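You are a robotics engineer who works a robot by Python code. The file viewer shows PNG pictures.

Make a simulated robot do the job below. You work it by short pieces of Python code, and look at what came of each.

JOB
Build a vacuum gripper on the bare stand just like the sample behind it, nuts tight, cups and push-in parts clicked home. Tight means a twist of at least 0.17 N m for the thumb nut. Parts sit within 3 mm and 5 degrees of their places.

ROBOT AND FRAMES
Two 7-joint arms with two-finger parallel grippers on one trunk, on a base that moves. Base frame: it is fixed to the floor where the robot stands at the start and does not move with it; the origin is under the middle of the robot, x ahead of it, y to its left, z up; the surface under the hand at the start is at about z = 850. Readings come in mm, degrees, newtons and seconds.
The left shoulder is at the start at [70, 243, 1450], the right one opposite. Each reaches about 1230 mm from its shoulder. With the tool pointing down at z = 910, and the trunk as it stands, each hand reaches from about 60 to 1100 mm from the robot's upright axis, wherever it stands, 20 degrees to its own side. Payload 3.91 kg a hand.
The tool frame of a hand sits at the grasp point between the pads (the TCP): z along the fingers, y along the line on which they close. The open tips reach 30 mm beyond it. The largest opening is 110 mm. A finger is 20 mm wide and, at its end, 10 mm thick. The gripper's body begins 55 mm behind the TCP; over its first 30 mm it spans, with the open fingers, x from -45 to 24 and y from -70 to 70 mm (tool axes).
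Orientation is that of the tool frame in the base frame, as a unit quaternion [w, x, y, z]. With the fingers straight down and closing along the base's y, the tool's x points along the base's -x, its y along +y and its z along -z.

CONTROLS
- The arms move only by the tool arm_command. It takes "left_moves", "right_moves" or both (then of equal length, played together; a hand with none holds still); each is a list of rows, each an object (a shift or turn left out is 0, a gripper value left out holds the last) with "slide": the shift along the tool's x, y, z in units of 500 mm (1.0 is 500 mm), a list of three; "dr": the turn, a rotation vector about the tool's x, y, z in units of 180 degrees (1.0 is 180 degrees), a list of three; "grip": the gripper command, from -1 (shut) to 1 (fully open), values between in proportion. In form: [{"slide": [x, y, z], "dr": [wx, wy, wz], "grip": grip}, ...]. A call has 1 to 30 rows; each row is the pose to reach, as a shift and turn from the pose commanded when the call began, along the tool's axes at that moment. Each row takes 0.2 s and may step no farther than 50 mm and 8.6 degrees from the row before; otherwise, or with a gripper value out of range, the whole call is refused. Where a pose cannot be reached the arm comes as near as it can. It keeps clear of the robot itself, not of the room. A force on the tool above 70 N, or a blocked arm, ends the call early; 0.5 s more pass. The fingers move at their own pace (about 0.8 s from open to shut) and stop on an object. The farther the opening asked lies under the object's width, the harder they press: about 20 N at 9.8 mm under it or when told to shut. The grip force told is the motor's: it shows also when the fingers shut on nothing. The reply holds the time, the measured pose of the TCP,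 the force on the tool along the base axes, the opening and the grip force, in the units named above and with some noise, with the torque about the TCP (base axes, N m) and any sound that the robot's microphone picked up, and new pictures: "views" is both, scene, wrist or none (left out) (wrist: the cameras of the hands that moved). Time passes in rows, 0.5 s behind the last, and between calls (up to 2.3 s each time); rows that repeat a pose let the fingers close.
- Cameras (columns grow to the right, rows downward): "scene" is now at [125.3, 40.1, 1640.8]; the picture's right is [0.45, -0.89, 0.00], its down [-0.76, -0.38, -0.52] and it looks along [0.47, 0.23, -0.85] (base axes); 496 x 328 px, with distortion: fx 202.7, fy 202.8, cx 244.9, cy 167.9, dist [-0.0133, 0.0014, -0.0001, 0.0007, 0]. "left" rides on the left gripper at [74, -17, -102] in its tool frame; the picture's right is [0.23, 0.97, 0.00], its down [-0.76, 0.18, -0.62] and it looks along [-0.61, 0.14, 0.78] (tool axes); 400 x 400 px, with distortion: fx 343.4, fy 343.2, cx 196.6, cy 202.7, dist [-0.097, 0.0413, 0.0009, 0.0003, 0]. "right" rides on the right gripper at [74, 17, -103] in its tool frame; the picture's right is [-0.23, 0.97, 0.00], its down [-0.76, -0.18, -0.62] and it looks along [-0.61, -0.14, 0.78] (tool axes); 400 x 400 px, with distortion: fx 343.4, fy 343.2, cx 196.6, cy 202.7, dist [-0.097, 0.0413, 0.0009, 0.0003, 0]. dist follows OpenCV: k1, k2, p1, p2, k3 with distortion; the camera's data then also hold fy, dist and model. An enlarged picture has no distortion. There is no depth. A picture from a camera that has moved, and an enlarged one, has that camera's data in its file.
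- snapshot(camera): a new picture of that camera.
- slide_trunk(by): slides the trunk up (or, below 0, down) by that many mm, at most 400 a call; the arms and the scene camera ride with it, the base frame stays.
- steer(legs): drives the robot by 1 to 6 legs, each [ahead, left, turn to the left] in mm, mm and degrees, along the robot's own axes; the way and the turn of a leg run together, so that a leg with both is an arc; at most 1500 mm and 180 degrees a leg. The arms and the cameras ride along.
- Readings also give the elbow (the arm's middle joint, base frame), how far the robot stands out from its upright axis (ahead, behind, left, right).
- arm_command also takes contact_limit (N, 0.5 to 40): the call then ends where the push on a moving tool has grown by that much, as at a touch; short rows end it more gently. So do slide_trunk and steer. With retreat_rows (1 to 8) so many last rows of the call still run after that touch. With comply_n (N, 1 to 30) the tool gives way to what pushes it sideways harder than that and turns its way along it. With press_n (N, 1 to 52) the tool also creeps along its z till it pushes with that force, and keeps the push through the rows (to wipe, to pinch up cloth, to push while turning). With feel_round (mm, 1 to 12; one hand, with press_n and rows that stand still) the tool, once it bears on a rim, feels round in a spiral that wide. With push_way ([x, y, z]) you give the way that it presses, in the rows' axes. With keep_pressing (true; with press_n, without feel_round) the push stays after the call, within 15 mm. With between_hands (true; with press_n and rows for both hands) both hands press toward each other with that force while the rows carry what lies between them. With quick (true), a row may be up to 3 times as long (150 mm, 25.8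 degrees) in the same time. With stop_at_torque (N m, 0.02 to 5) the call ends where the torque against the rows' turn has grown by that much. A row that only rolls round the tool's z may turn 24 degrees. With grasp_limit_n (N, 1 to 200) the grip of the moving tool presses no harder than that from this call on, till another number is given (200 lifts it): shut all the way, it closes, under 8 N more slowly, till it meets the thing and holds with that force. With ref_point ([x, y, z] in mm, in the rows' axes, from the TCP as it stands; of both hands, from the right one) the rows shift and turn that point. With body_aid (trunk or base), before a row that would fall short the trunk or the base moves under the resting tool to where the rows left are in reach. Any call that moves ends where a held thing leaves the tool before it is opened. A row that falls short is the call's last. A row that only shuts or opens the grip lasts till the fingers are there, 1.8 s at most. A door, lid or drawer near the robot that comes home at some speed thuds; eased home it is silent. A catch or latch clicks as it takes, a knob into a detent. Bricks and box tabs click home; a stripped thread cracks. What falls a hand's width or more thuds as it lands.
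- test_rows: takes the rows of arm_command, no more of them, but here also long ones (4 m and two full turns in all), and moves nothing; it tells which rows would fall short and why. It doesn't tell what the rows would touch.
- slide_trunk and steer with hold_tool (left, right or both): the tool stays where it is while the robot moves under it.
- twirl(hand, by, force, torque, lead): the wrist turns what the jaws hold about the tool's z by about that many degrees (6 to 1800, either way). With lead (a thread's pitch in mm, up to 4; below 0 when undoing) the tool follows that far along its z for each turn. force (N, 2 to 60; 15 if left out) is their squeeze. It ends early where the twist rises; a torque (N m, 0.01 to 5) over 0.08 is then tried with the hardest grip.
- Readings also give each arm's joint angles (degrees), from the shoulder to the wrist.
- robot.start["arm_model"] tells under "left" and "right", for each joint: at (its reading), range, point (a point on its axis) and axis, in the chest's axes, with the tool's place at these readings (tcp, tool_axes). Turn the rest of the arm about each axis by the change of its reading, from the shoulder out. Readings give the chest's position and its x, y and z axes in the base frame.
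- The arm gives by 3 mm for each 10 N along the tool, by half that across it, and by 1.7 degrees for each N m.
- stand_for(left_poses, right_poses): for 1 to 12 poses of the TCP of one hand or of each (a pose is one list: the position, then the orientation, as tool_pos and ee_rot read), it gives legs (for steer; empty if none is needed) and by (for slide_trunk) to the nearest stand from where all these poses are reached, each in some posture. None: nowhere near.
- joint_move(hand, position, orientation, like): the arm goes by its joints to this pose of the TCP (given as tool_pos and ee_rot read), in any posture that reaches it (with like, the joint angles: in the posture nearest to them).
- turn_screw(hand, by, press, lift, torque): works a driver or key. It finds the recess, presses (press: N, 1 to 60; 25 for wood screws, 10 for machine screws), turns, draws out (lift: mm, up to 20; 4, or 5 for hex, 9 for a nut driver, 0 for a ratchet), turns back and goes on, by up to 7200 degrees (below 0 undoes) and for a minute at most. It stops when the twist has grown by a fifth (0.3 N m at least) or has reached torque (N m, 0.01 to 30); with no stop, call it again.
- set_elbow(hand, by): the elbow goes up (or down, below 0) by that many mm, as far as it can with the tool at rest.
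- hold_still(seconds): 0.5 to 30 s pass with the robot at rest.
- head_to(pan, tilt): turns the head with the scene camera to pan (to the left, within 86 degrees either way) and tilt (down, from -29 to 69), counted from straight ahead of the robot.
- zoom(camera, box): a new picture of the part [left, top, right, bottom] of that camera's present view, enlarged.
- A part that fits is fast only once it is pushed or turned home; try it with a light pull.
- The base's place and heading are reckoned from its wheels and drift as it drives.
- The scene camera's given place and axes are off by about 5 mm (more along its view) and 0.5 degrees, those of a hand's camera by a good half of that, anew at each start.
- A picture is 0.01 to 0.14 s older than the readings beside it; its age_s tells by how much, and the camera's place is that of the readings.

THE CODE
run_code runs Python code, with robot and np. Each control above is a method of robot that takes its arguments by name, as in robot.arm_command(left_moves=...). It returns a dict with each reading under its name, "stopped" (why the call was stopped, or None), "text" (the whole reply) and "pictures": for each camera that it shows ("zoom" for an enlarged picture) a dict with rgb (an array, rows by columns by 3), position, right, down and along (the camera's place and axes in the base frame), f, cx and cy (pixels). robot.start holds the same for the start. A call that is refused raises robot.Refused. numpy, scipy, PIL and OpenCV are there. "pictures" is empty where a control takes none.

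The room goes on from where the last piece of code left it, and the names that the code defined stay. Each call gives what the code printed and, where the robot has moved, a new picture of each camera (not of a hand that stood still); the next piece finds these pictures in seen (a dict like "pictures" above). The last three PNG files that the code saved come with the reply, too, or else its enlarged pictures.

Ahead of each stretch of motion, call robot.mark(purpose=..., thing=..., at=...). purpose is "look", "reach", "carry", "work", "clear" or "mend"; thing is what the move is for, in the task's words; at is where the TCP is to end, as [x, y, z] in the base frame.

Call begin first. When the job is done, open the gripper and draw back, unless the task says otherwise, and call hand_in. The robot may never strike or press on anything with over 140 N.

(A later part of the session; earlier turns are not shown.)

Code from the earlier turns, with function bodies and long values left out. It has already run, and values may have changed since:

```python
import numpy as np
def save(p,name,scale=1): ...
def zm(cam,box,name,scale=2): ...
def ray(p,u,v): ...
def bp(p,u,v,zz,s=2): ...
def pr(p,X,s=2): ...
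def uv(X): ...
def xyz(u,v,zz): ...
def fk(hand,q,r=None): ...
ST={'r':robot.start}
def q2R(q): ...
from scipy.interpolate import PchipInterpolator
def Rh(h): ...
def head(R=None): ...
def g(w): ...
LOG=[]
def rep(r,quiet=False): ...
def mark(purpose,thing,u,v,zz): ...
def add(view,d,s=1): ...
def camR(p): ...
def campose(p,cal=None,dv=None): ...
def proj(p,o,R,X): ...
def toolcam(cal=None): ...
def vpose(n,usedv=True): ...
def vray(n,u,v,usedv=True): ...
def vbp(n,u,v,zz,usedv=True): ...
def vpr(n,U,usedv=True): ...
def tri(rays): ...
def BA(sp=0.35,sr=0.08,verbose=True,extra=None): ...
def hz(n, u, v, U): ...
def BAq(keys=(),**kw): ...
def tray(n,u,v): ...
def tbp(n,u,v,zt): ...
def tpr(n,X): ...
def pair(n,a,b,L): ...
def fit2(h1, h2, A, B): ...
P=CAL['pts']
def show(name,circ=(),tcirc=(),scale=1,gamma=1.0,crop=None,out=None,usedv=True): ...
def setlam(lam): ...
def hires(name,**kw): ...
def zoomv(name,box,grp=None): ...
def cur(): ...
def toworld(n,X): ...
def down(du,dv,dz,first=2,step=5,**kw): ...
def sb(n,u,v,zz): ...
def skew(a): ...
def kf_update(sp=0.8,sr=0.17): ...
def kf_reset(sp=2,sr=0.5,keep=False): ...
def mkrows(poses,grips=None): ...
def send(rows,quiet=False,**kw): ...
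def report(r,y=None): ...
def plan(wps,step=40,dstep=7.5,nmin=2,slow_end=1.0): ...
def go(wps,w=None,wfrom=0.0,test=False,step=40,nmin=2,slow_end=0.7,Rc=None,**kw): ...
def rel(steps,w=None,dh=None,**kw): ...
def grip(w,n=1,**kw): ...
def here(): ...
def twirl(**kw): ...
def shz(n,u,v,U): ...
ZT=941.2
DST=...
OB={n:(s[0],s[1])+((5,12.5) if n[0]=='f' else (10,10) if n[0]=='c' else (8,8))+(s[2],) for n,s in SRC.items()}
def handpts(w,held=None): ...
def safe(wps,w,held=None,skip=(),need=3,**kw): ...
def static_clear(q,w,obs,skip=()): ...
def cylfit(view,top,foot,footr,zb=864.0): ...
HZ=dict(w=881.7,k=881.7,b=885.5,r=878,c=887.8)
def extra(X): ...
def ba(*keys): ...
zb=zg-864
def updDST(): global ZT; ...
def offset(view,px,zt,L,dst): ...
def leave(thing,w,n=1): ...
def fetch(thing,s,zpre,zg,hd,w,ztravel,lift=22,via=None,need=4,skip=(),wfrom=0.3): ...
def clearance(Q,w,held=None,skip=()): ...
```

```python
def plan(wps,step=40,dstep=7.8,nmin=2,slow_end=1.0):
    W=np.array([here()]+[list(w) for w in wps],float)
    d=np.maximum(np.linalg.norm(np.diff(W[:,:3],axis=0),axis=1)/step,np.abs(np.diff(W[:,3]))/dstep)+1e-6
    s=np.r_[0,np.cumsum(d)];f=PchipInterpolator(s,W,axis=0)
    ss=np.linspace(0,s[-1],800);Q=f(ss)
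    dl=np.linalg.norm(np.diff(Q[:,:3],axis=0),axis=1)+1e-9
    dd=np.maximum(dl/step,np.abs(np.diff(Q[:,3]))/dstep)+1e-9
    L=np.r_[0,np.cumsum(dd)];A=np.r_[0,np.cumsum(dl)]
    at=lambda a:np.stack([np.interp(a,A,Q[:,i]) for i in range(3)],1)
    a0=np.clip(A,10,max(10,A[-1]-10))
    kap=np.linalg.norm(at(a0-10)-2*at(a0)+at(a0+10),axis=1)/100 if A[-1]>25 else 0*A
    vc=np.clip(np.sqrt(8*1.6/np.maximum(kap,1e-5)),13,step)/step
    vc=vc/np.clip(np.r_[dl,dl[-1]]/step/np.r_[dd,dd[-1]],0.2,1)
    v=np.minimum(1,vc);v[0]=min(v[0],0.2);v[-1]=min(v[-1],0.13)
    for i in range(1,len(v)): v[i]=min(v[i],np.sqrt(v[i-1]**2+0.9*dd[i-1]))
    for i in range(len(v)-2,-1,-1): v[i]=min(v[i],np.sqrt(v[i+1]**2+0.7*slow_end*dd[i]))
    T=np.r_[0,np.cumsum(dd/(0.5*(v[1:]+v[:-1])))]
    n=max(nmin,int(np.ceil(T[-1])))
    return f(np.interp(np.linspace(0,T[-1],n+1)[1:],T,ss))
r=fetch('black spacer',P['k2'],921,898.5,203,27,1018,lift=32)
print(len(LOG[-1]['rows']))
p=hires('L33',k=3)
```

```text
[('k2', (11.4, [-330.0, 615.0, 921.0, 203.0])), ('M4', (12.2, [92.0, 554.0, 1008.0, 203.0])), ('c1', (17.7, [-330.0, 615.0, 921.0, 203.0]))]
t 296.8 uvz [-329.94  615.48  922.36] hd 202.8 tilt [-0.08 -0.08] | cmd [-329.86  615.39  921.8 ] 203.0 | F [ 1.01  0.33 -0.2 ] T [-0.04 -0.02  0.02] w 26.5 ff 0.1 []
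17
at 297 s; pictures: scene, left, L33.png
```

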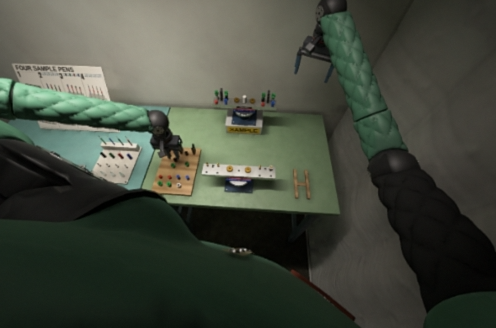

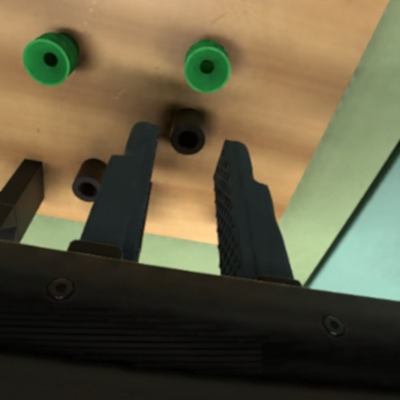

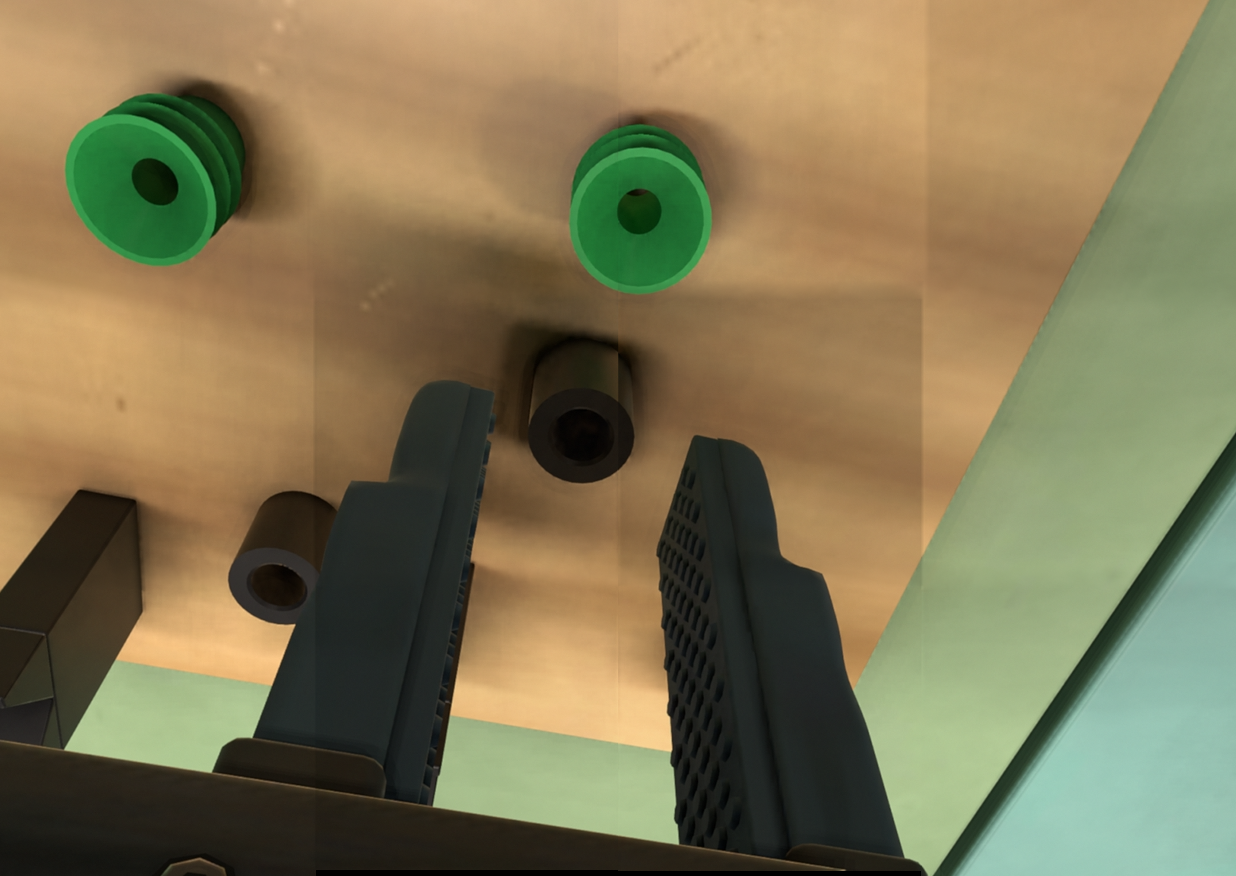

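```python
add('L33',dict(k2=(581.5,436.5),k1=(277,586.5),c1=(640.5,221.5),c2=(141,191)))
ba('L33','k2','k1','c1','c2')
print('fork2 foot',[vbp('L33',*q,864) for q in [(80,490),(136,501),(143,610)]])
def take(name,s,zg,hd):
    go([(s[0],s[1],zg,hd)],step=20);grip(0);OB.pop(name,None);return uv(cur()[0])[2]
def carry(thing,d,zend,zfin,hd,held,ztravel,lift=27,via=None,need=4,skip=()):
    u0,v0,z0,h0=here();D=np.array([d[0]-u0,d[1]-v0]);L=np.linalg.norm(D);e=D/L;hm=lambda f:h0+(hd-h0)*f
    f=min(0.6,(-205-u0)/D[0]);wps=[(u0,v0,z0+lift,h0),(u0+D[0]*f,v0+D[1]*f,ztravel-3,hm(max(f,.4)))]
    if via: wps=wps[:1]+via
    k=min(22,L*.15)
    wps+=[(d[0]-e[0]*k,d[1]-e[1]*k,ztravel,hm(.97)),(d[0],d[1],zend,hd)]
    safe(wps,ST['r']['left_grip_width'],held=held,need=need,skip=('board',)+tuple(skip))
    mark('carry',thing,d[0],d[1],zfin);return go(wps)
zg=take('k2',P['k2'],898.5,203);zb=zg-864
r=carry('black spacer',DST['M3'],966+zb+7,ZT+zb,203,(8,zb),1020)
p=hires('L34',k=4,region=(60,0,340,260))
```

```text
L1 rms px 0.68 [('barFL', array([-1.3,  2.3]))]
L33 rms px 0.40 []
cost 44.5230827484047 left [ 0.17  3.64  3.36 -0.07  0.07 -0.17] [0.28 0.21 0.48 0.06 0.07 0.06] 
scene [ 1.92  0.74 -4.51 -0.2   0.16 -0.21] fing [ 9.75  0.95 30.47]
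L33 [ 0.09  0.01 -0.48  0.    0.01  0.01]
k1 [-286.2   653.    882.23] [0.41 0.34 0.42]
k2 [-329.7   614.89  881.57] [0.42 0.38 0.44]
c1 [-329.92  580.51  887.57] [0.37 0.38 0.41]
c2 [-268.84  590.96  887.47] [0.37 0.31 0.37]
fork2 foot [array([-247.75,  654.14,  864.  ]), array([-257.21,  654.27,  864.  ]), array([-257.29,  679.26,  864.  ])]
t 297.7 uvz [-328.99  614.12  899.48] hd 202.8 tilt [-0.17 -0.14] | cmd [-329.5   614.67  898.88] 203.0 | F [-0.13 -0.81  0.4 ] T [-0.    0.02 -0.01] w 26.5 ff 0.0 []
t 298.3 uvz [-328.97  615.45  899.3 ] hd 202.8 tilt [-0.09 -0.17] | cmd [-329.37  614.89  899.  ] 203.0 | F [-0.07  0.4  -0.08] T [0.01 0.04 0.01] w 14.7 ff 20.1 []
[('M3', (7.7, [51.0, 552.0, 1008.0, 203.0])), ('c1', (14.9, [-329.0, 615.0, 922.0, 203.0])), ('M4', (23.1, [51.0, 552.0, 1008.0, 203.0]))]
t 301.8 uvz [  51.18  551.44 1008.21] hd 202.8 tilt [-0.07  0.08] | cmd [  50.88  551.82 1008.22] 203.0 | F [ 0.32 -0.79 -0.7 ] T [-0.01  0.01  0.  ] w 14.7 ff 20.1 []
at 302 s; pictures: scene, left, L34.png
```

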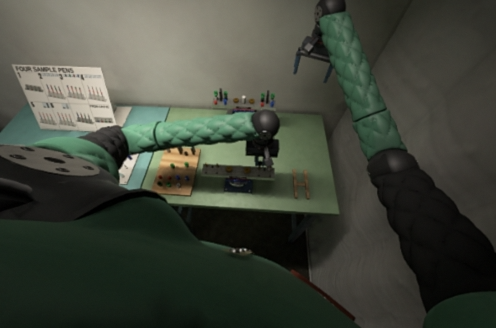

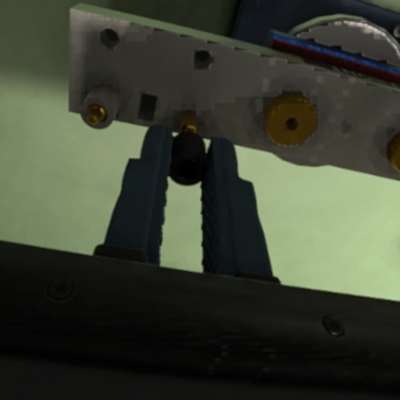

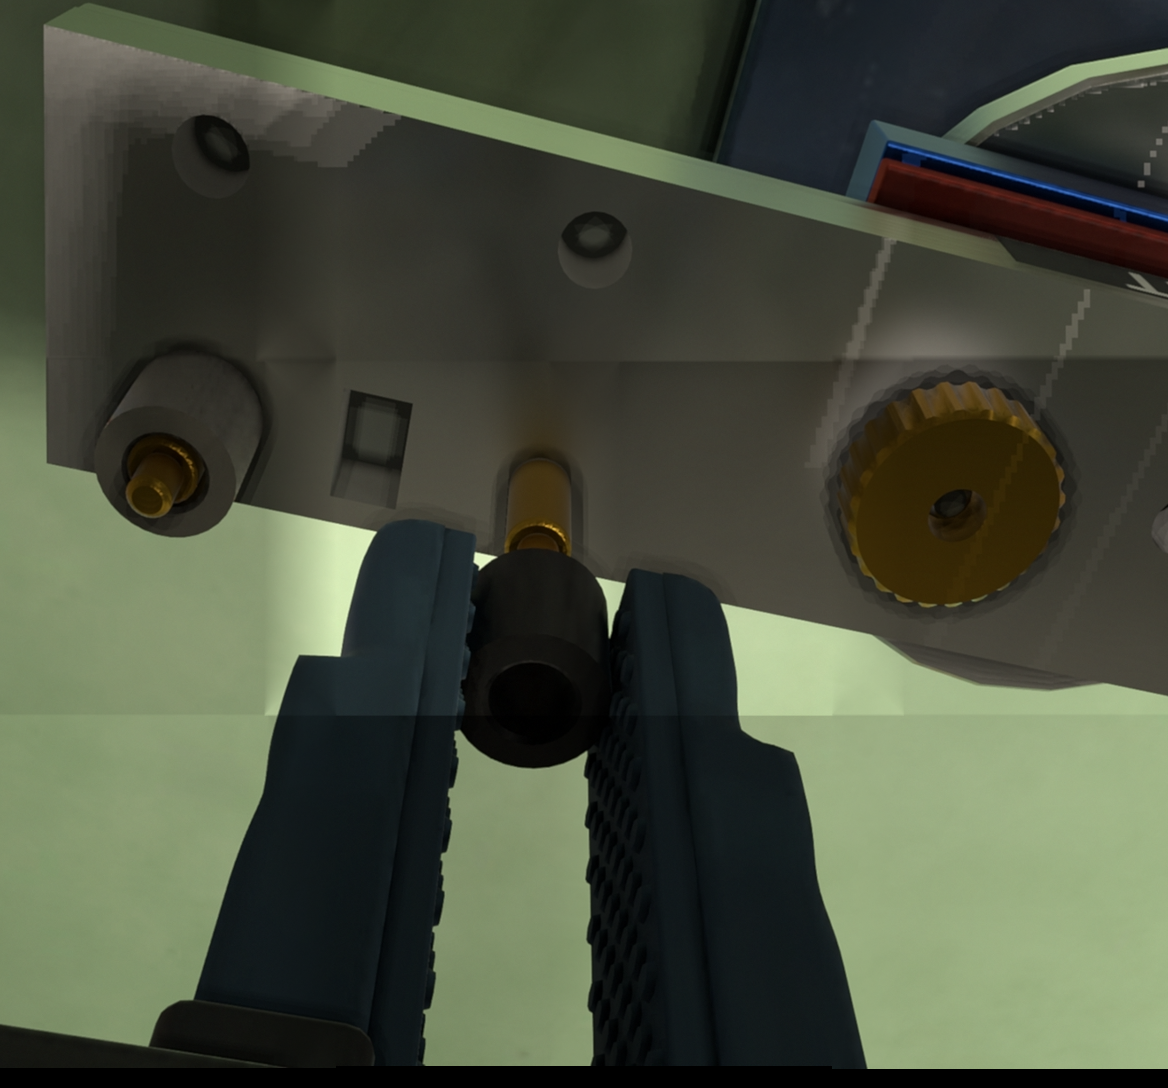

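```python
add('L34',dict(G4=(211.5,156),G3=(595,250),M4=(148,500)))
ba('L34');updDST()
nt,e,ec=offset('L34',(534.5,702.3),zg-881.7-0.3,18,'M3')
c=(e+ec)/2
r=down(c[0],c[1],-35.5,first=3,contact_limit=6)
bot=uv(cur()[0])[2]-zb;print('bottom',bot)
p=hires('L35',k=4,region=(100,60,300,230))
assert bot<ZT+1.8
r=leave('black spacer',26);OB['M3']=DST['M3']+(8,8,966)
print(vbp('s_p2',542.5/2-.5,389/2-.5,881.7))
s=vbp('s_p2',542.5/2-.5,389/2-.5,881.7)
r=fetch('second white spacer',s,921,898.5,203,26,1018,lift=32)
p=hires('L36',k=3)
```

```text
L1 rms px 0.68 [('barFL', array([-1.3,  2.3]))]
L34 rms px 0.16 []
cost 44.922612879147266 left [ 0.14  3.66  3.35 -0.07  0.07 -0.17] [0.28 0.21 0.48 0.06 0.07 0.06] 
scene [ 1.95  0.81 -4.58 -0.19  0.16 -0.21] fing [ 9.74  0.94 30.41]
L34 [ 0.24  0.32  0.16  0.   -0.    0.  ]
bar [-33.28 538.21] 0.16 940.55 max res 0.79
in tool [-0.47  0.29 17.3 ] bottom at [ 50.65 552.3  973.06] error [0.13 0.16] error by cmd [0.2  0.16]
t 304.2 uvz [ 51.1  553.39 975.19] hd 202.9 tilt [-0.17  0.11] | cmd [ 51.06 552.41 975.19] 203.0 | F [-0.7  0.4 -0.3] T [-0.01  0.   -0.06] w 14.7 ff 19.8 ["stopped in row 8 (left hand): the force on the tool changed by as much as was asked; the commanded pose now lies on the row's line, as far along as the tool got"]
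bottom 939.889845948235
t 304.8 uvz [ 50.99 551.7  974.64] hd 202.9 tilt [-0.12  0.03] | cmd [ 51.04 552.23 974.92] 203.0 | F [ 0.03 -0.28  0.01] T [ 0.01 -0.02 -0.03] w 25.6 ff 0.0 []
[-282.45  486.86  881.7 ]
[('c4', (9.1, [-282.0, 487.0, 921.0, 203.0])), ('w2', (11.2, [-282.0, 487.0, 921.0, 203.0])), ('M3', (12.8, [49.0, 552.0, 1008.0, 203.0]))]
t 308.1 uvz [-283.43  486.6   920.92] hd 202.9 tilt [-0.1   0.09] | cmd [-282.8  486.8  921. ] 203.0 | F [-0.12 -0.28  0.5 ] T [-0.05  0.02  0.  ] w 25.6 ff 0.0 []
at 308 s; pictures: scene, left, L35.png, L36.png
```

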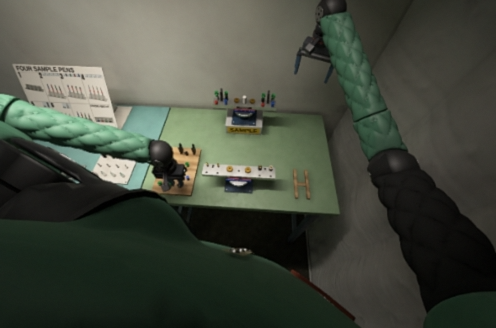

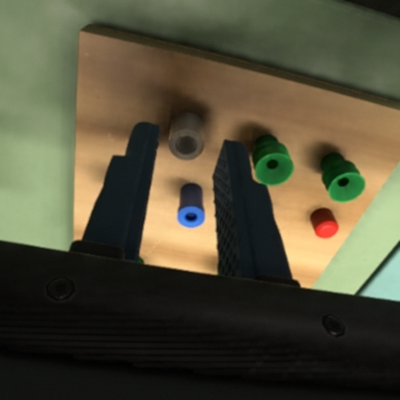

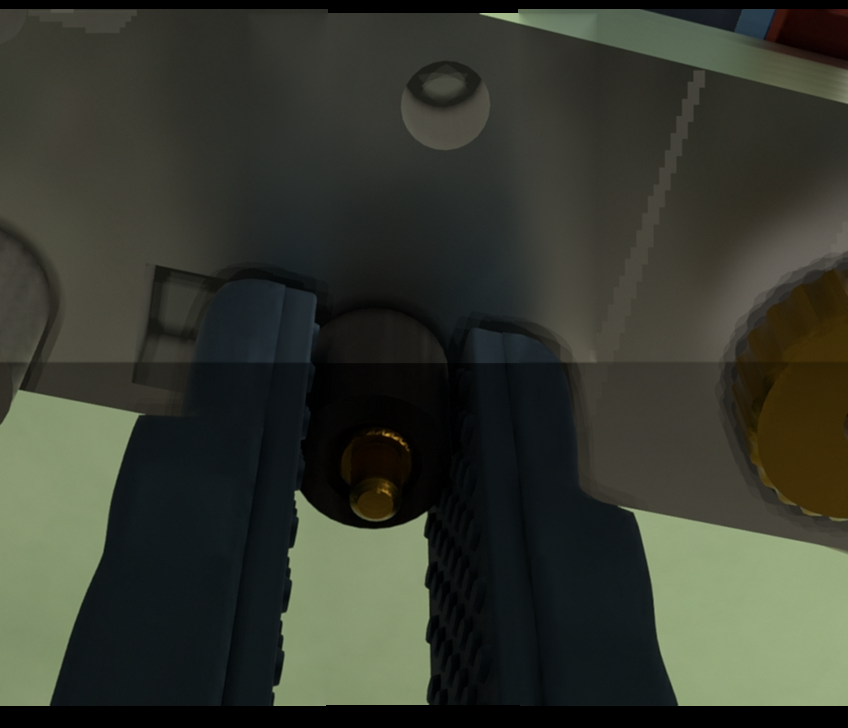

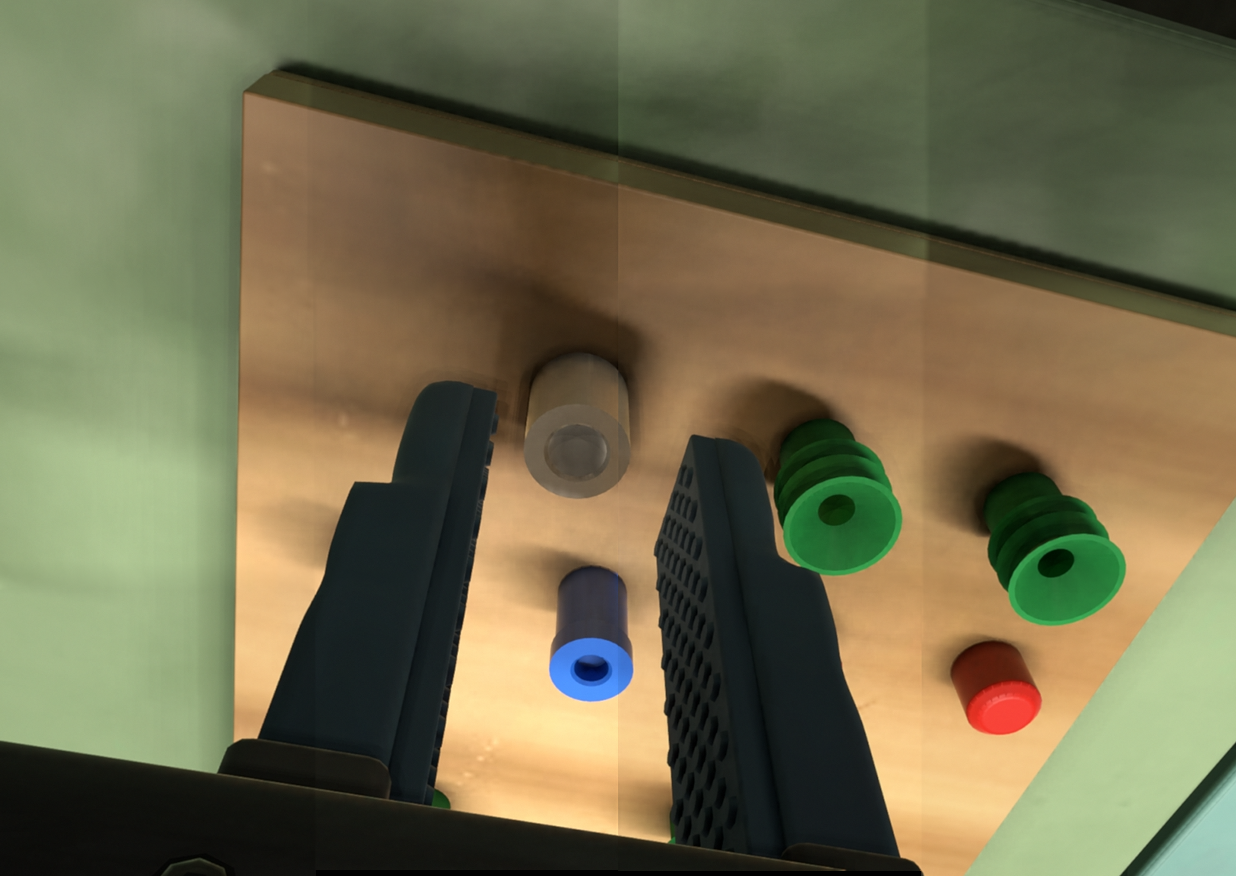

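```python
def extra(X):
    o=[(X[n][2]-HZ[n[0]])/0.5 for n in X if len(n)==2 and n[0] in HZ and n[1].isdigit()]
    o+=[(X[n][2]-X['M3'][2])/0.15 for n in('M1','M2','M4') if n in X]+[(X[n][2]-X['G3'][2])/0.15 for n in('G1','G2','G4','GC') if n in X]
    return np.array(o)
add('L36',dict(w2=(577,452),b1=(591.5,669.5),c4=(842.5,526.5),c3=(1067,580.5),r1=(1004.5,713)))
ba('L36','w2','c3','c4','r1','b1');updDST()
zg=take('w2',P['w2'],898.5,203);zb=zg-864
r=carry('second white spacer',DST['M1'],966+zb+7,ZT+zb,203,(8,zb),1018)
p=hires('L37',k=4,region=(60,0,340,260))
```

```text
L1 rms px 0.68 [('barFL', array([-1.3,  2.4]))]
L36 rms px 0.50 []
cost 52.5871140609118 left [ 0.18  3.63  3.64 -0.08  0.07 -0.15] [0.27 0.2  0.45 0.06 0.07 0.06] 
scene [ 2.04  1.28 -4.55 -0.17  0.15 -0.21] fing [ 9.76  0.95 30.74]
L36 [-0.02 -0.47 -0.82  0.    0.01 -0.01]
r1 [-372.63  525.16  878.06] [0.44 0.62 0.48]
b1 [-293.2   525.22  885.94] [0.35 0.36 0.46]
c3 [-361.84  489.02  887.75] [0.41 0.59 0.49]
c4 [-323.67  487.54  887.68] [0.41 0.5  0.5 ]
w2 [-282.46  487.16  881.82] [0.41 0.39 0.47]
bar [-33.36 538.11] 0.07 940.2 max res 0.19
t 309.0 uvz [-281.37  486.52  897.35] hd 202.9 tilt [ 0.03 -0.06] | cmd [-282.16  486.99  898.11] 203.0 | F [ 0.   0.  -0.5] T [-0.   -0.01  0.01] w 25.6 ff 0.2 []
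t 309.6 uvz [-282.48  488.02  897.67] hd 203.0 tilt [-0.05 -0.06] | cmd [-282.24  487.23  898.  ] 203.0 | F [-0.09  0.14  0.19] T [ 0.01 -0.    0.  ] w 15.2 ff 19.9 []
[('M1', (7.8, [-161.0, 552.0, 1007.0, 203.0])), ('c4', (14.0, [-282.0, 487.0, 920.0, 203.0])), ('b1', (21.7, [-282.0, 487.0, 920.0, 203.0]))]
t 311.8 uvz [-161.69  551.45 1006.92] hd 202.9 tilt [-0.08  0.01] | cmd [-161.51  551.82 1006.73] 203.0 | F [-0.29  1.1  -0.5 ] T [ 0.02 -0.02  0.  ] w 15.1 ff 20.2 []
at 312 s; pictures: scene, left, L37.png
```

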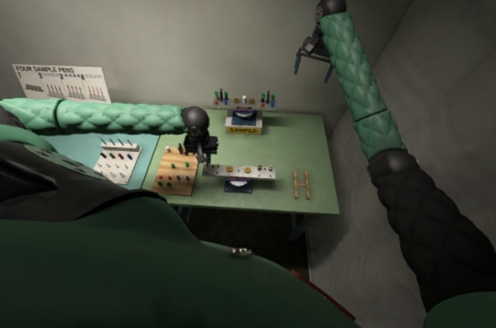

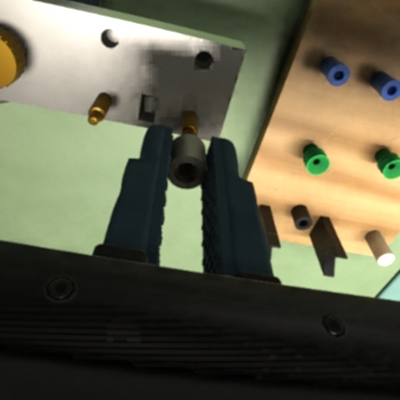

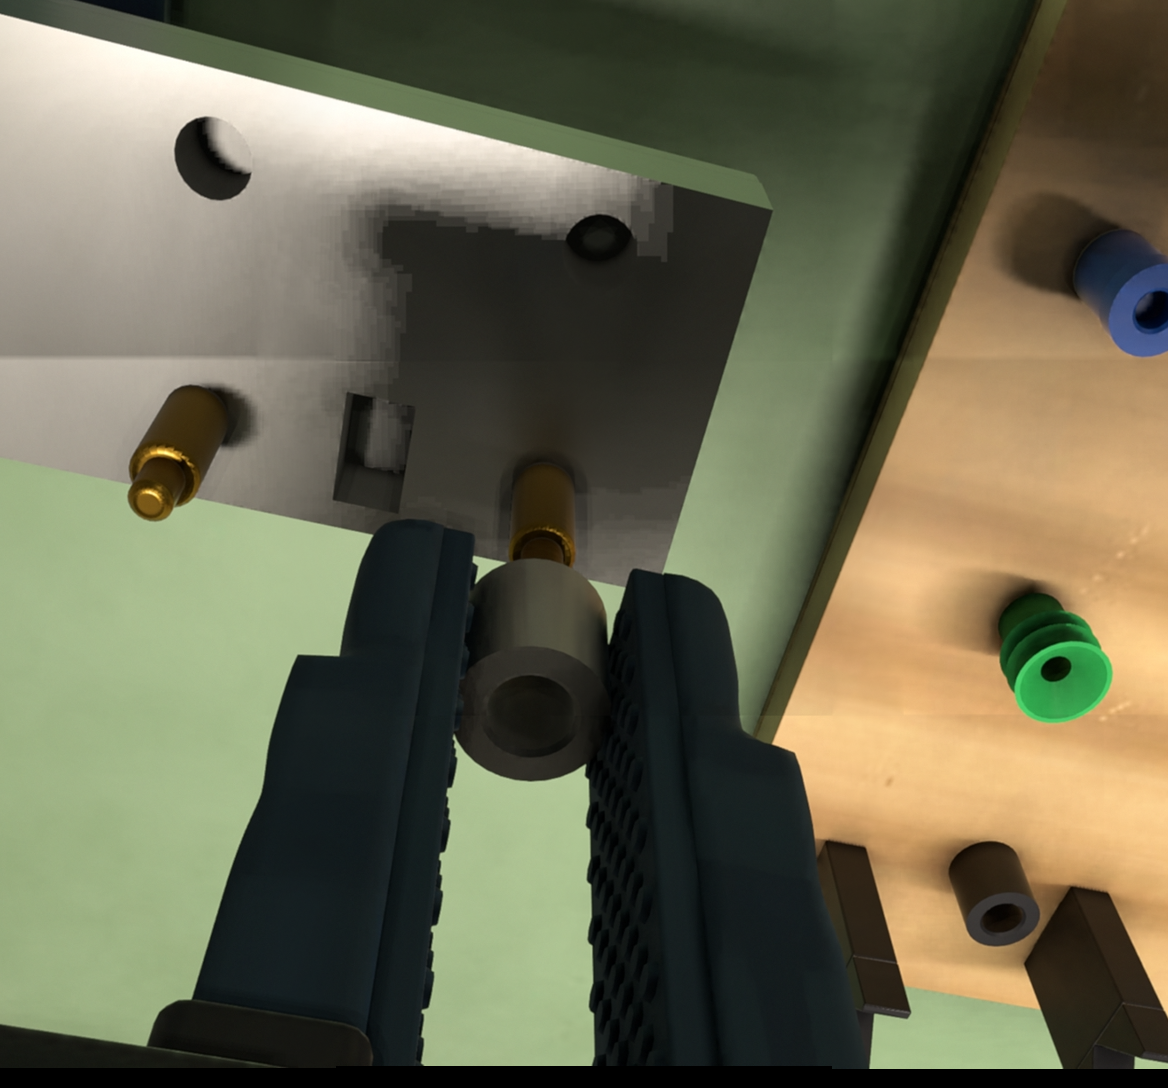

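```python
def extra(X):
    o=np.array([(X[n][2]-HZ[n[0]]) for n in X if len(n)==2 and n[0] in HZ and n[1].isdigit()]);o=list((o-o.mean())/0.5)+[o.mean()/1.5]
    o+=[(X[n][2]-X['M3'][2])/0.15 for n in('M1','M2','M4') if n in X]+[(X[n][2]-X['G3'][2])/0.15 for n in('G1','G2','G4','GC') if n in X]
    return np.array(o)
add('L37',dict(G2=(213.5,158),M2=(150,502),c2=(1063.5,682.5),k1=(1003,918),b2=(1152,311)))
ba('L37','w2','k1','c2','b2','M3');updDST()
ZB=P['k1'][2]-17.8;print(ZB);zb=zg-ZB
nt,e,ec=offset('L37',(531.5,715),zg-P['w2'][2],18,'M1')
c=(e+ec)/2
r=down(c[0],c[1],-35.5,first=3,contact_limit=6)
bot=uv(cur()[0])[2]-zb;print('bottom',bot)
p=hires('L38',k=4,region=(100,60,300,230))
assert bot<ZT+1.8
r=leave('second white spacer',26);OB['M1']=DST['M1']+(8,8,966)
s=P['k1']
r=fetch('second black spacer',s,951,899,113,26,1012,lift=32,via=[(-185,570,1012,188)])
p=hires('L39',k=3)
```

```text
L1 rms px 0.67 [('barFL', array([-1.3,  2.4]))]
L37 rms px 0.40 []
cost 53.73509550967509 left [ 0.19  3.62  2.91 -0.07  0.08 -0.16] [0.25 0.2  0.86 0.06 0.06 0.06] 
scene [ 2.08  0.6  -5.22 -0.19  0.15 -0.21] fing [ 9.75  0.97 30.12]
L37 [ 0.49 -0.41  0.19 -0.01 -0.01  0.  ]
k1 [-286.28  652.82  882.94] [0.38 0.33 0.95]
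M3 [ 50.66 552.21 965.74] [0.23 0.23 0.89]
c2 [-269.    590.79  888.34] [0.33 0.29 0.94]
b2 [-253.19  525.17  886.24] [0.3  0.3  0.98]
w2 [-282.53  487.12  882.67] [0.4  0.39 1.03]
bar [-33.41 538.04] 0.11 940.85 max res 0.2
865.1420938814283
in tool [-0.72  0.06 15.  ] bottom at [-161.21  552.47  974.12] error [-0.32 -0.67] error by cmd [ 0.04 -0.74]
t 314.3 uvz [-162.23  551.71  972.65] hd 203.0 tilt [ 0.04 -0.14] | cmd [-161.76  551.23  972.65] 203.0 | F [ 1.48  0.67 -0.6 ] T [ 0.01 -0.03  0.  ] w 15.1 ff 19.8 ["stopped in row 8 (left hand): the force on the tool changed by as much as was asked; the commanded pose now lies on the row's line, as far along as the tool got"]
bottom 940.1263446646068
t 314.9 uvz [-162.28  551.42  972.56] hd 202.9 tilt [ 0.1 -0.2] | cmd [-161.86  551.27  972.6 ] 203.0 | F [0.55 0.82 0.  ] T [ 0.    0.01 -0.02] w 26.0 ff 0.0 []
[('M1', (10.6, [-163.0, 552.0, 1006.0, 202.0])), ('f1', (12.7, [-286.0, 653.0, 951.0, 113.0])), ('f2', (19.1, [-286.0, 653.0, 951.0, 113.0]))]
t 318.7 uvz [-286.59  652.46  952.42] hd 113.1 tilt [0.16 0.14] | cmd [-286.36  652.73  951.54] 113.0 | F [-0.7  0.4  0.4] T [0.01 0.02 0.01] w 26.0 ff 0.1 []
at 319 s; pictures: scene, left, L38.png, L39.png
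```

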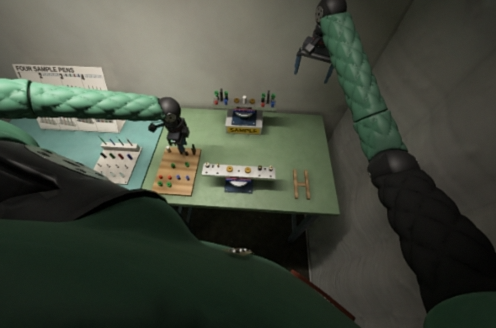

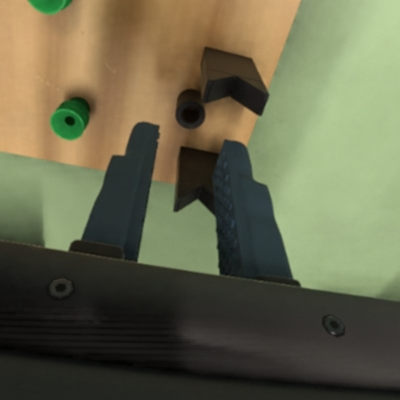

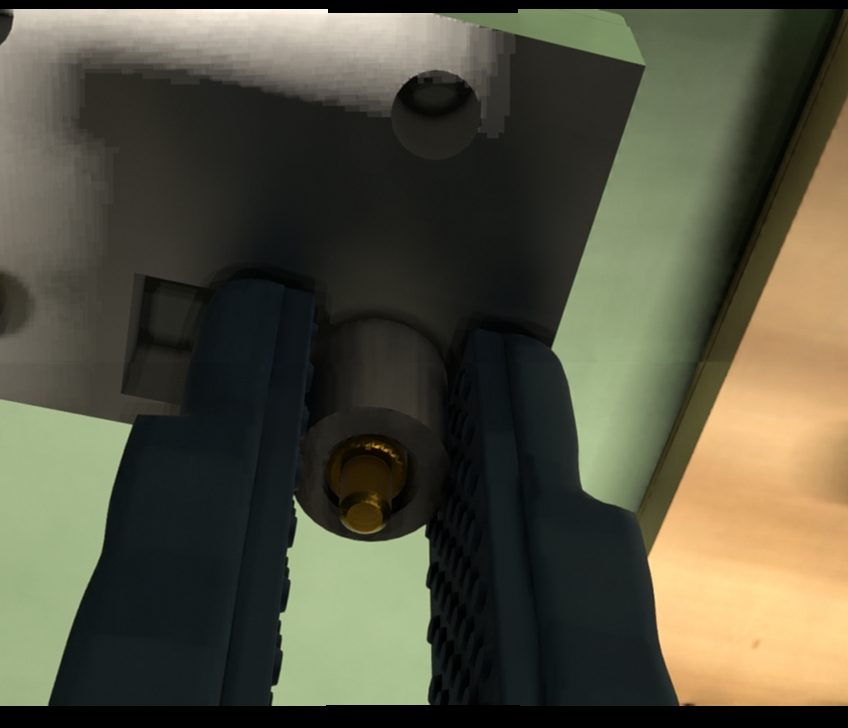

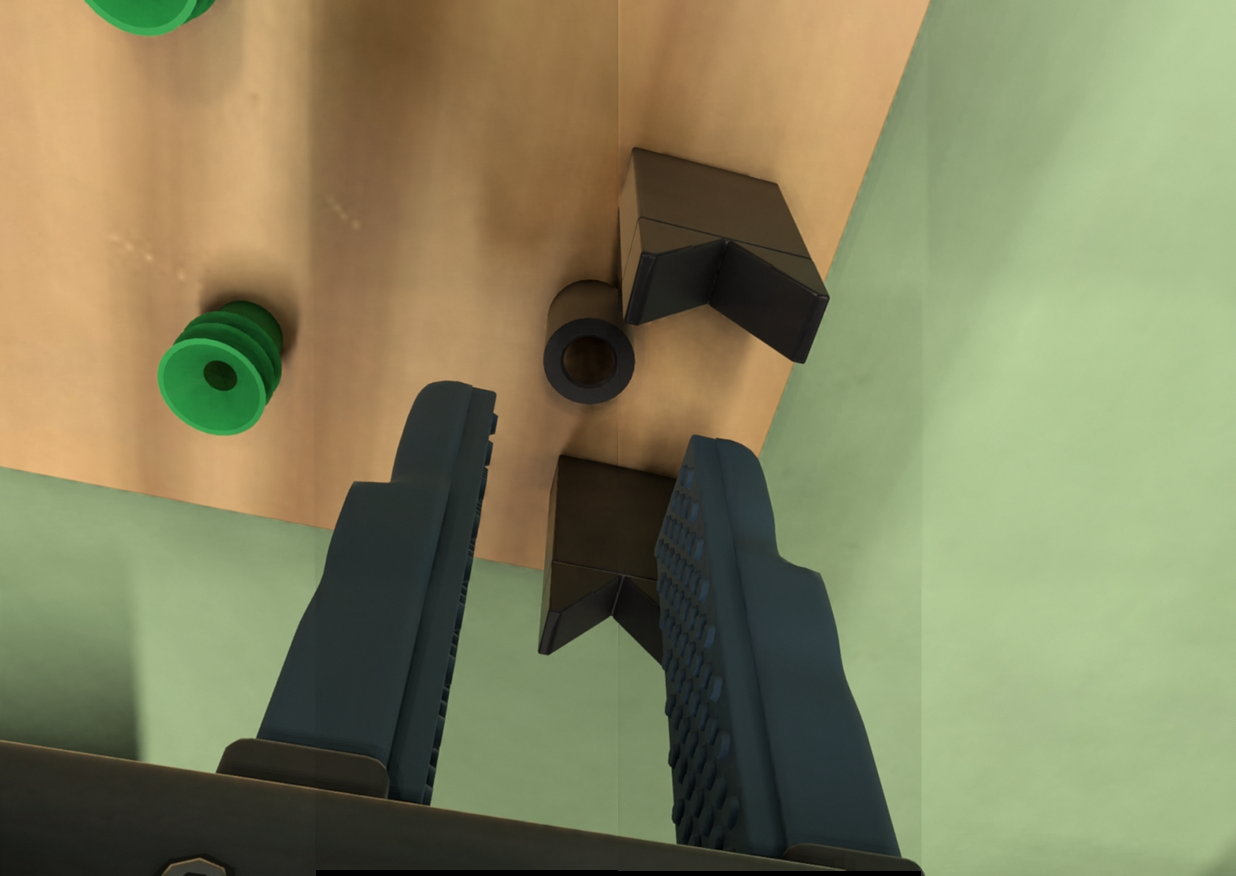

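```python
add('L39',dict(k1=(589.3,361.3),c2=(212.5,387),f1b=(804,362)))
ba('L39','k1','c2','f1b','f2b')
ZB=P['k1'][2]-17.8;print(ZB)
print('f1 foot',[vbp('L39',*q,ZB) for q in [(634,148),(778,183)]],'f2 foot',vbp('L39',560,456,ZB),[vbp('L33',*q,ZB) for q in [(80,490),(136,501),(143,610)]])
print('f1 top',[vbp('L39',*q,P['f1b'][2]) for q in [(643,251),(624,322),(829,297),(804,362)]],'f2 top',[vbp('L39',*q,P['f1b'][2]) for q in [(549,611),(539,652)]])
s=P['k1']
go([(s[0],s[1],899.5,113)],step=30);grip(0);OB.pop('k1');zg=uv(cur()[0])[2];zb=zg-ZB
r=carry('second black spacer',DST['M2'],966+zb+7,ZT+zb,203,(8,zb),1018,lift=62,via=[(-225,615,1012,150)])
p=hires('L40',k=4,region=(60,0,340,260))
```

```text
L0 rms px 0.77 [('k2', array([ 0.6, -2.1]))]
L1 rms px 0.67 [('barFL', array([-1.4,  2.3]))]
L39 rms px 0.40 []
cost 55.176862204801225 left [ 0.19  3.61  2.96 -0.08  0.07 -0.16] [0.25 0.19 0.86 0.06 0.06 0.06] 
scene [ 2.01  0.69 -5.3  -0.19  0.15 -0.2 ] fing [ 9.75  0.96 30.12]
L39 [-0.4  -0.23 -0.28 -0.    0.    0.01]
k1 [-286.24  652.87  883.02] [0.33 0.29 0.93]
f2b [-247.97  678.44  917.12] [0.43 0.34 1.07]
f1b [-308.11  678.69  917.32] [0.42 0.32 1.03]
c2 [-269.05  590.86  888.29] [0.29 0.26 0.91]
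865.2184358796571
f1 foot [array([-317.3 ,  653.39,  865.22]), array([-317.56,  678.92,  865.22])] f2 foot [-256.81  653.18  865.22] [array([-248.12,  653.67,  865.22]), array([-257.53,  653.8 ,  865.22]), array([-257.6 ,  678.68,  865.22])]
f1 top [array([-317.71,  653.22,  917.32]), array([-307.93,  653.12,  917.32]), array([-317.53,  678.79,  917.32]), array([-308.08,  678.74,  917.32])] f2 top [array([-257.2 ,  652.98,  917.32]), array([-248.14,  653.05,  917.32])]
t 319.8 uvz [-286.33  652.58  898.74] hd 113.2 tilt [0.21 0.08] | cmd [-286.27  652.8   899.27] 113.0 | F [ 0.86 -0.8  -0.4 ] T [ 0.04 -0.01 -0.01] w 26.0 ff 0.1 []
t 320.6 uvz [-285.94  652.33  898.42] hd 113.2 tilt [0.25 0.03] | cmd [-286.22  652.7   899.06] 113.0 | F [0.06 0.01 0.1 ] T [-0.02 -0.03 -0.02] w 14.8 ff 20.4 []
[('M2', (7.8, [-118.0, 552.0, 1006.0, 203.0])), ('f1', (16.0, [-286.0, 652.0, 956.0, 113.0])), ('M1', (20.0, [-153.0, 573.0, 1018.0, 195.0]))]
t 324.5 uvz [-116.68  551.4  1006.59] hd 203.0 tilt [ 0.04 -0.01] | cmd [-117.34  551.76 1006.3 ] 203.0 | F [-0.01  0.22 -0.2 ] T [-0.01  0.04 -0.01] w 14.8 ff 20.1 []
at 324 s; pictures: scene, left, L40.png
```

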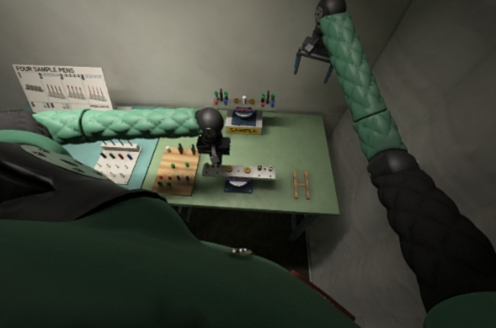

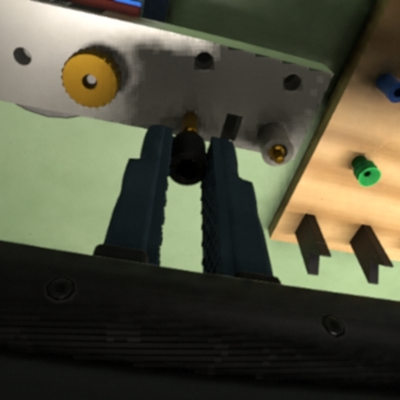

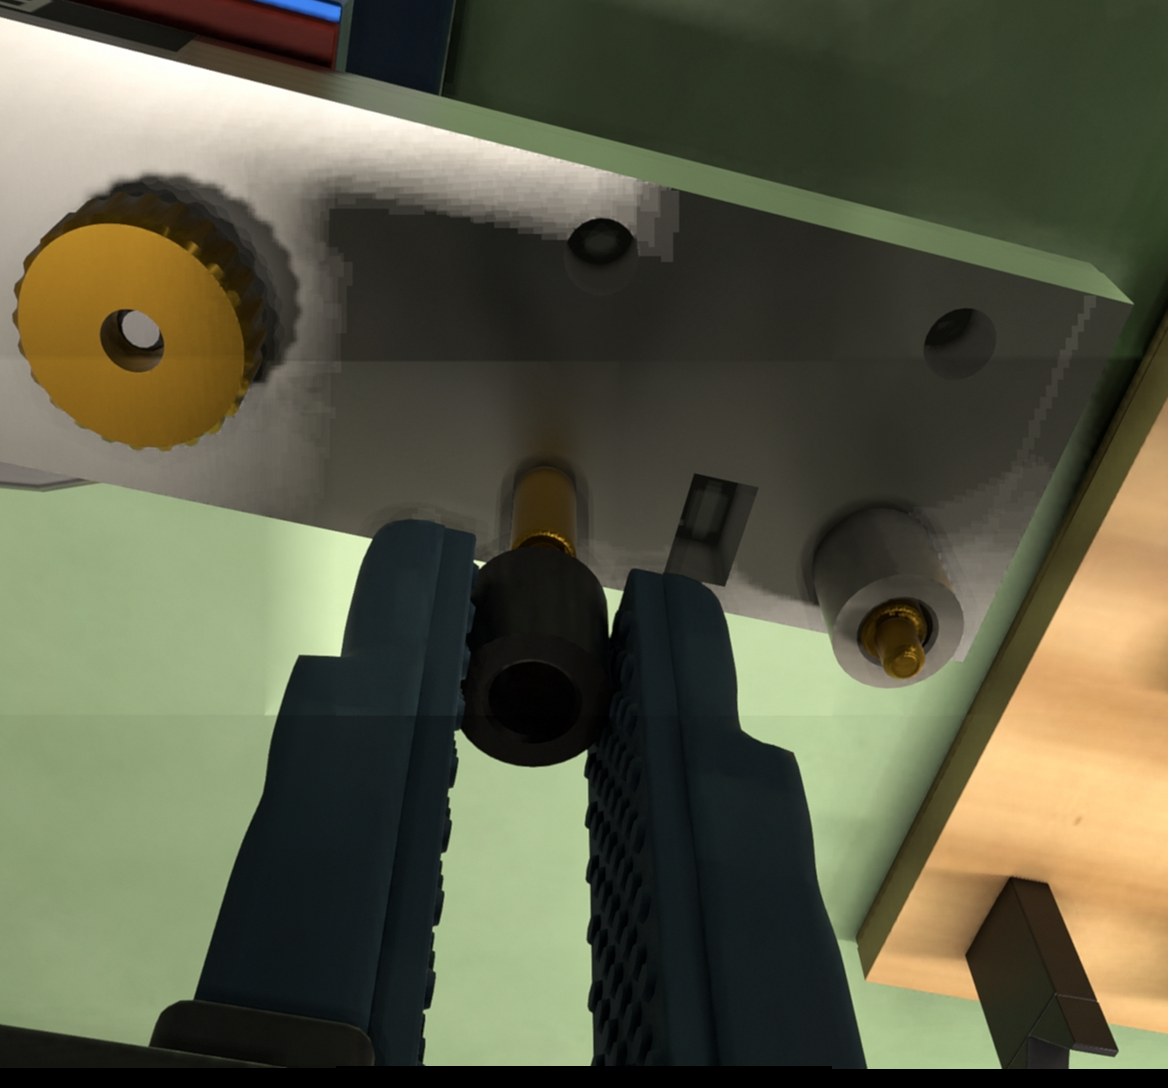

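```python
add('L40',dict(G1=(960,343),M1=(906,663),nutL=(132,340),G2=(602.5,256.5),bdBR=(868,980)))
ba('L40','M1','G1','G2');updDST()
nt,e,ec=offset('L40',(535,700.5),zg-P['k1'][2],18,'M2')
print('slot',[vbp('L40',*q,ZT) for q in [(694,474),(758,486),(725,586)]],DST['Q1'])
c=(e+ec)/2
r=down(c[0],c[1],-35.5,first=3,contact_limit=6)
bot=uv(cur()[0])[2]-zb;print('bottom',bot)
p=hires('L41',k=4,region=(100,60,300,230))
assert bot<ZT+1.8
r=leave('second black spacer',24);OB['M2']=DST['M2']+(8,8,966)
r=fetch('V-block',(-252.7,665.9),954,924.5,203,22,1012,lift=32,via=[(-150,580,1012,203)],wfrom=0.4)
p=hires('L42',k=3)
```

```text
L0 rms px 0.75 [('k2', array([ 0.6, -2.1]))]
L1 rms px 0.68 [('barFL', array([-1.4,  2.4]))]
L40 rms px 0.84 []
cost 58.69161761289976 left [ 0.2   3.7   2.94 -0.05  0.07 -0.14] [0.25 0.19 0.86 0.06 0.06 0.06] 
scene [ 2.55  0.71 -5.16 -0.19  0.12 -0.2 ] fing [ 9.75  0.96 30.11]
L40 [ 0.21  0.14 -0.08 -0.   -0.01 -0.05]
M1 [-161.6   551.96  965.69] [0.29 0.37 0.9 ]
G1 [-161.54  521.88  940.79] [0.28 0.33 0.91]
G2 [-117.51  521.94  940.79] [0.23 0.23 0.9 ]
bar [-33.36 538.07] 0.07 940.79 max res 0.14
in tool [ 0.77  0.09 15.39] bottom at [-116.78  550.87  973.12] error [-0.69  1.1 ] error by cmd [-0.05  0.97]
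slot [array([-135.22,  545.02,  940.79]), array([-143.64,  544.72,  940.79]), array([-143.77,  559.36,  940.79])] (np.float64(-139.47889555129694), np.float64(551.9338406401075))
t 326.0 uvz [-117.61  552.57  991.72] hd 202.9 tilt [ 0.15 -0.02] | cmd [-117.71  552.74  991.72] 203.0 | F [ 0.47  0.34 -0.5 ] T [-0.02  0.04  0.  ] w 14.8 ff 19.6 ["stopped in row 5 (left hand): the force on the tool changed by as much as was asked; the commanded pose now lies on the row's line, as far along as the tool got"]
bottom 958.5201642029581
Traceback (most recent call last):
  File "code74", line 10, in <module>
    assert bot<ZT+1.8
           ^^^^^^^^^^
AssertionError
at 326 s; pictures: scene, left, L41.png
```

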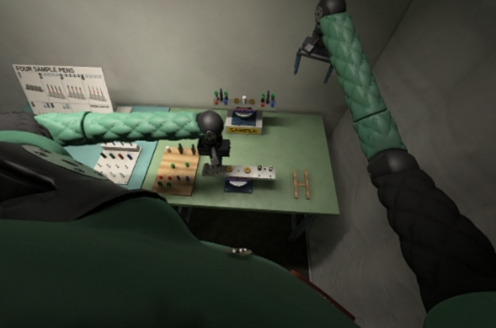

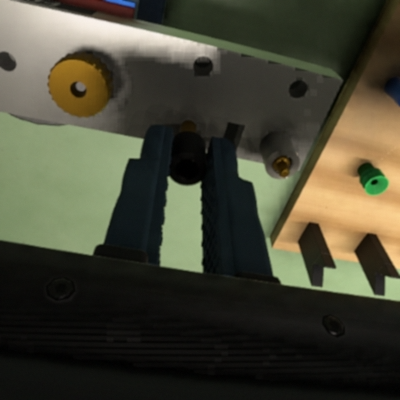

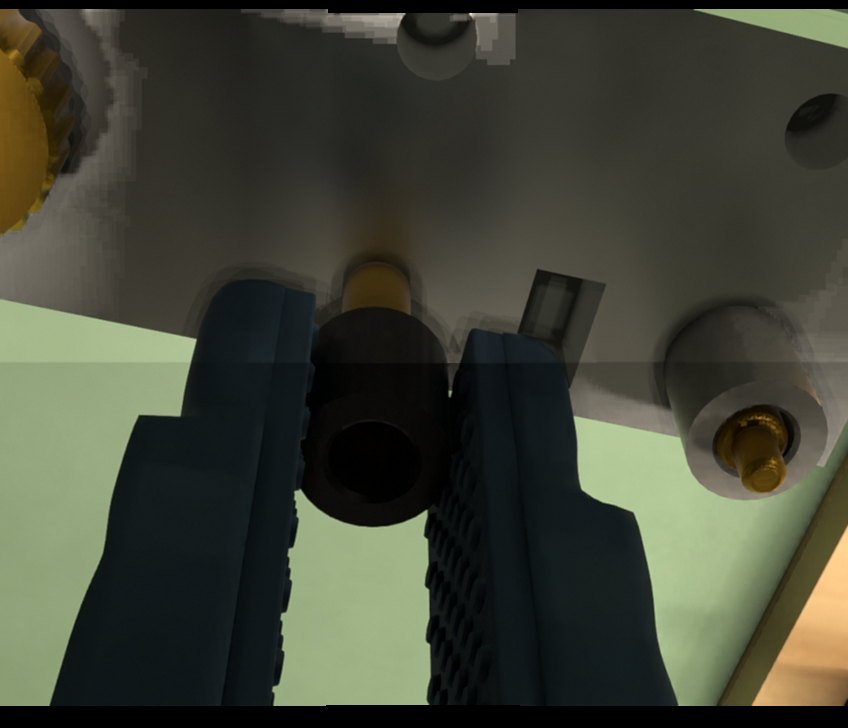

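```python
add('L41',dict(G2=(436.5,39),M1=(765,477.5)))
ba('L41')
nt,e,ec=offset('L41',(374.3,460.7),zg-P['k1'][2],18,'M2')
show('L41',circ=[(DST['M2']+(ZT,),4),(DST['M2']+(ZT+18,),4)],tcirc=[(nt,8),(nt+[0,0,18],8),(nt+[0,0,18],4.4)],crop=(250,220,520,560),scale=3,gamma=0.5,out='o')
```

```text
L0 rms px 0.75 [('k2', array([ 0.6, -2.1]))]
L1 rms px 0.68 [('barFL', array([-1.4,  2.4]))]
L41 rms px 0.22 []
cost 59.71024189021609 left [ 0.18  3.71  2.97 -0.05  0.06 -0.14] [0.25 0.19 0.86 0.06 0.06 0.06] 
scene [ 2.59  0.78 -5.08 -0.19  0.12 -0.2 ] fing [ 9.75  0.95 30.08]
L41 [ 0.28  0.59  0.4   0.    0.   -0.  ]
in tool [ 0.69  0.03 15.45] bottom at [-117.99  552.36  958.67] error [ 0.51 -0.4 ] error by cmd [ 0.25 -0.09]
at 326 s; pictures: o.png
```

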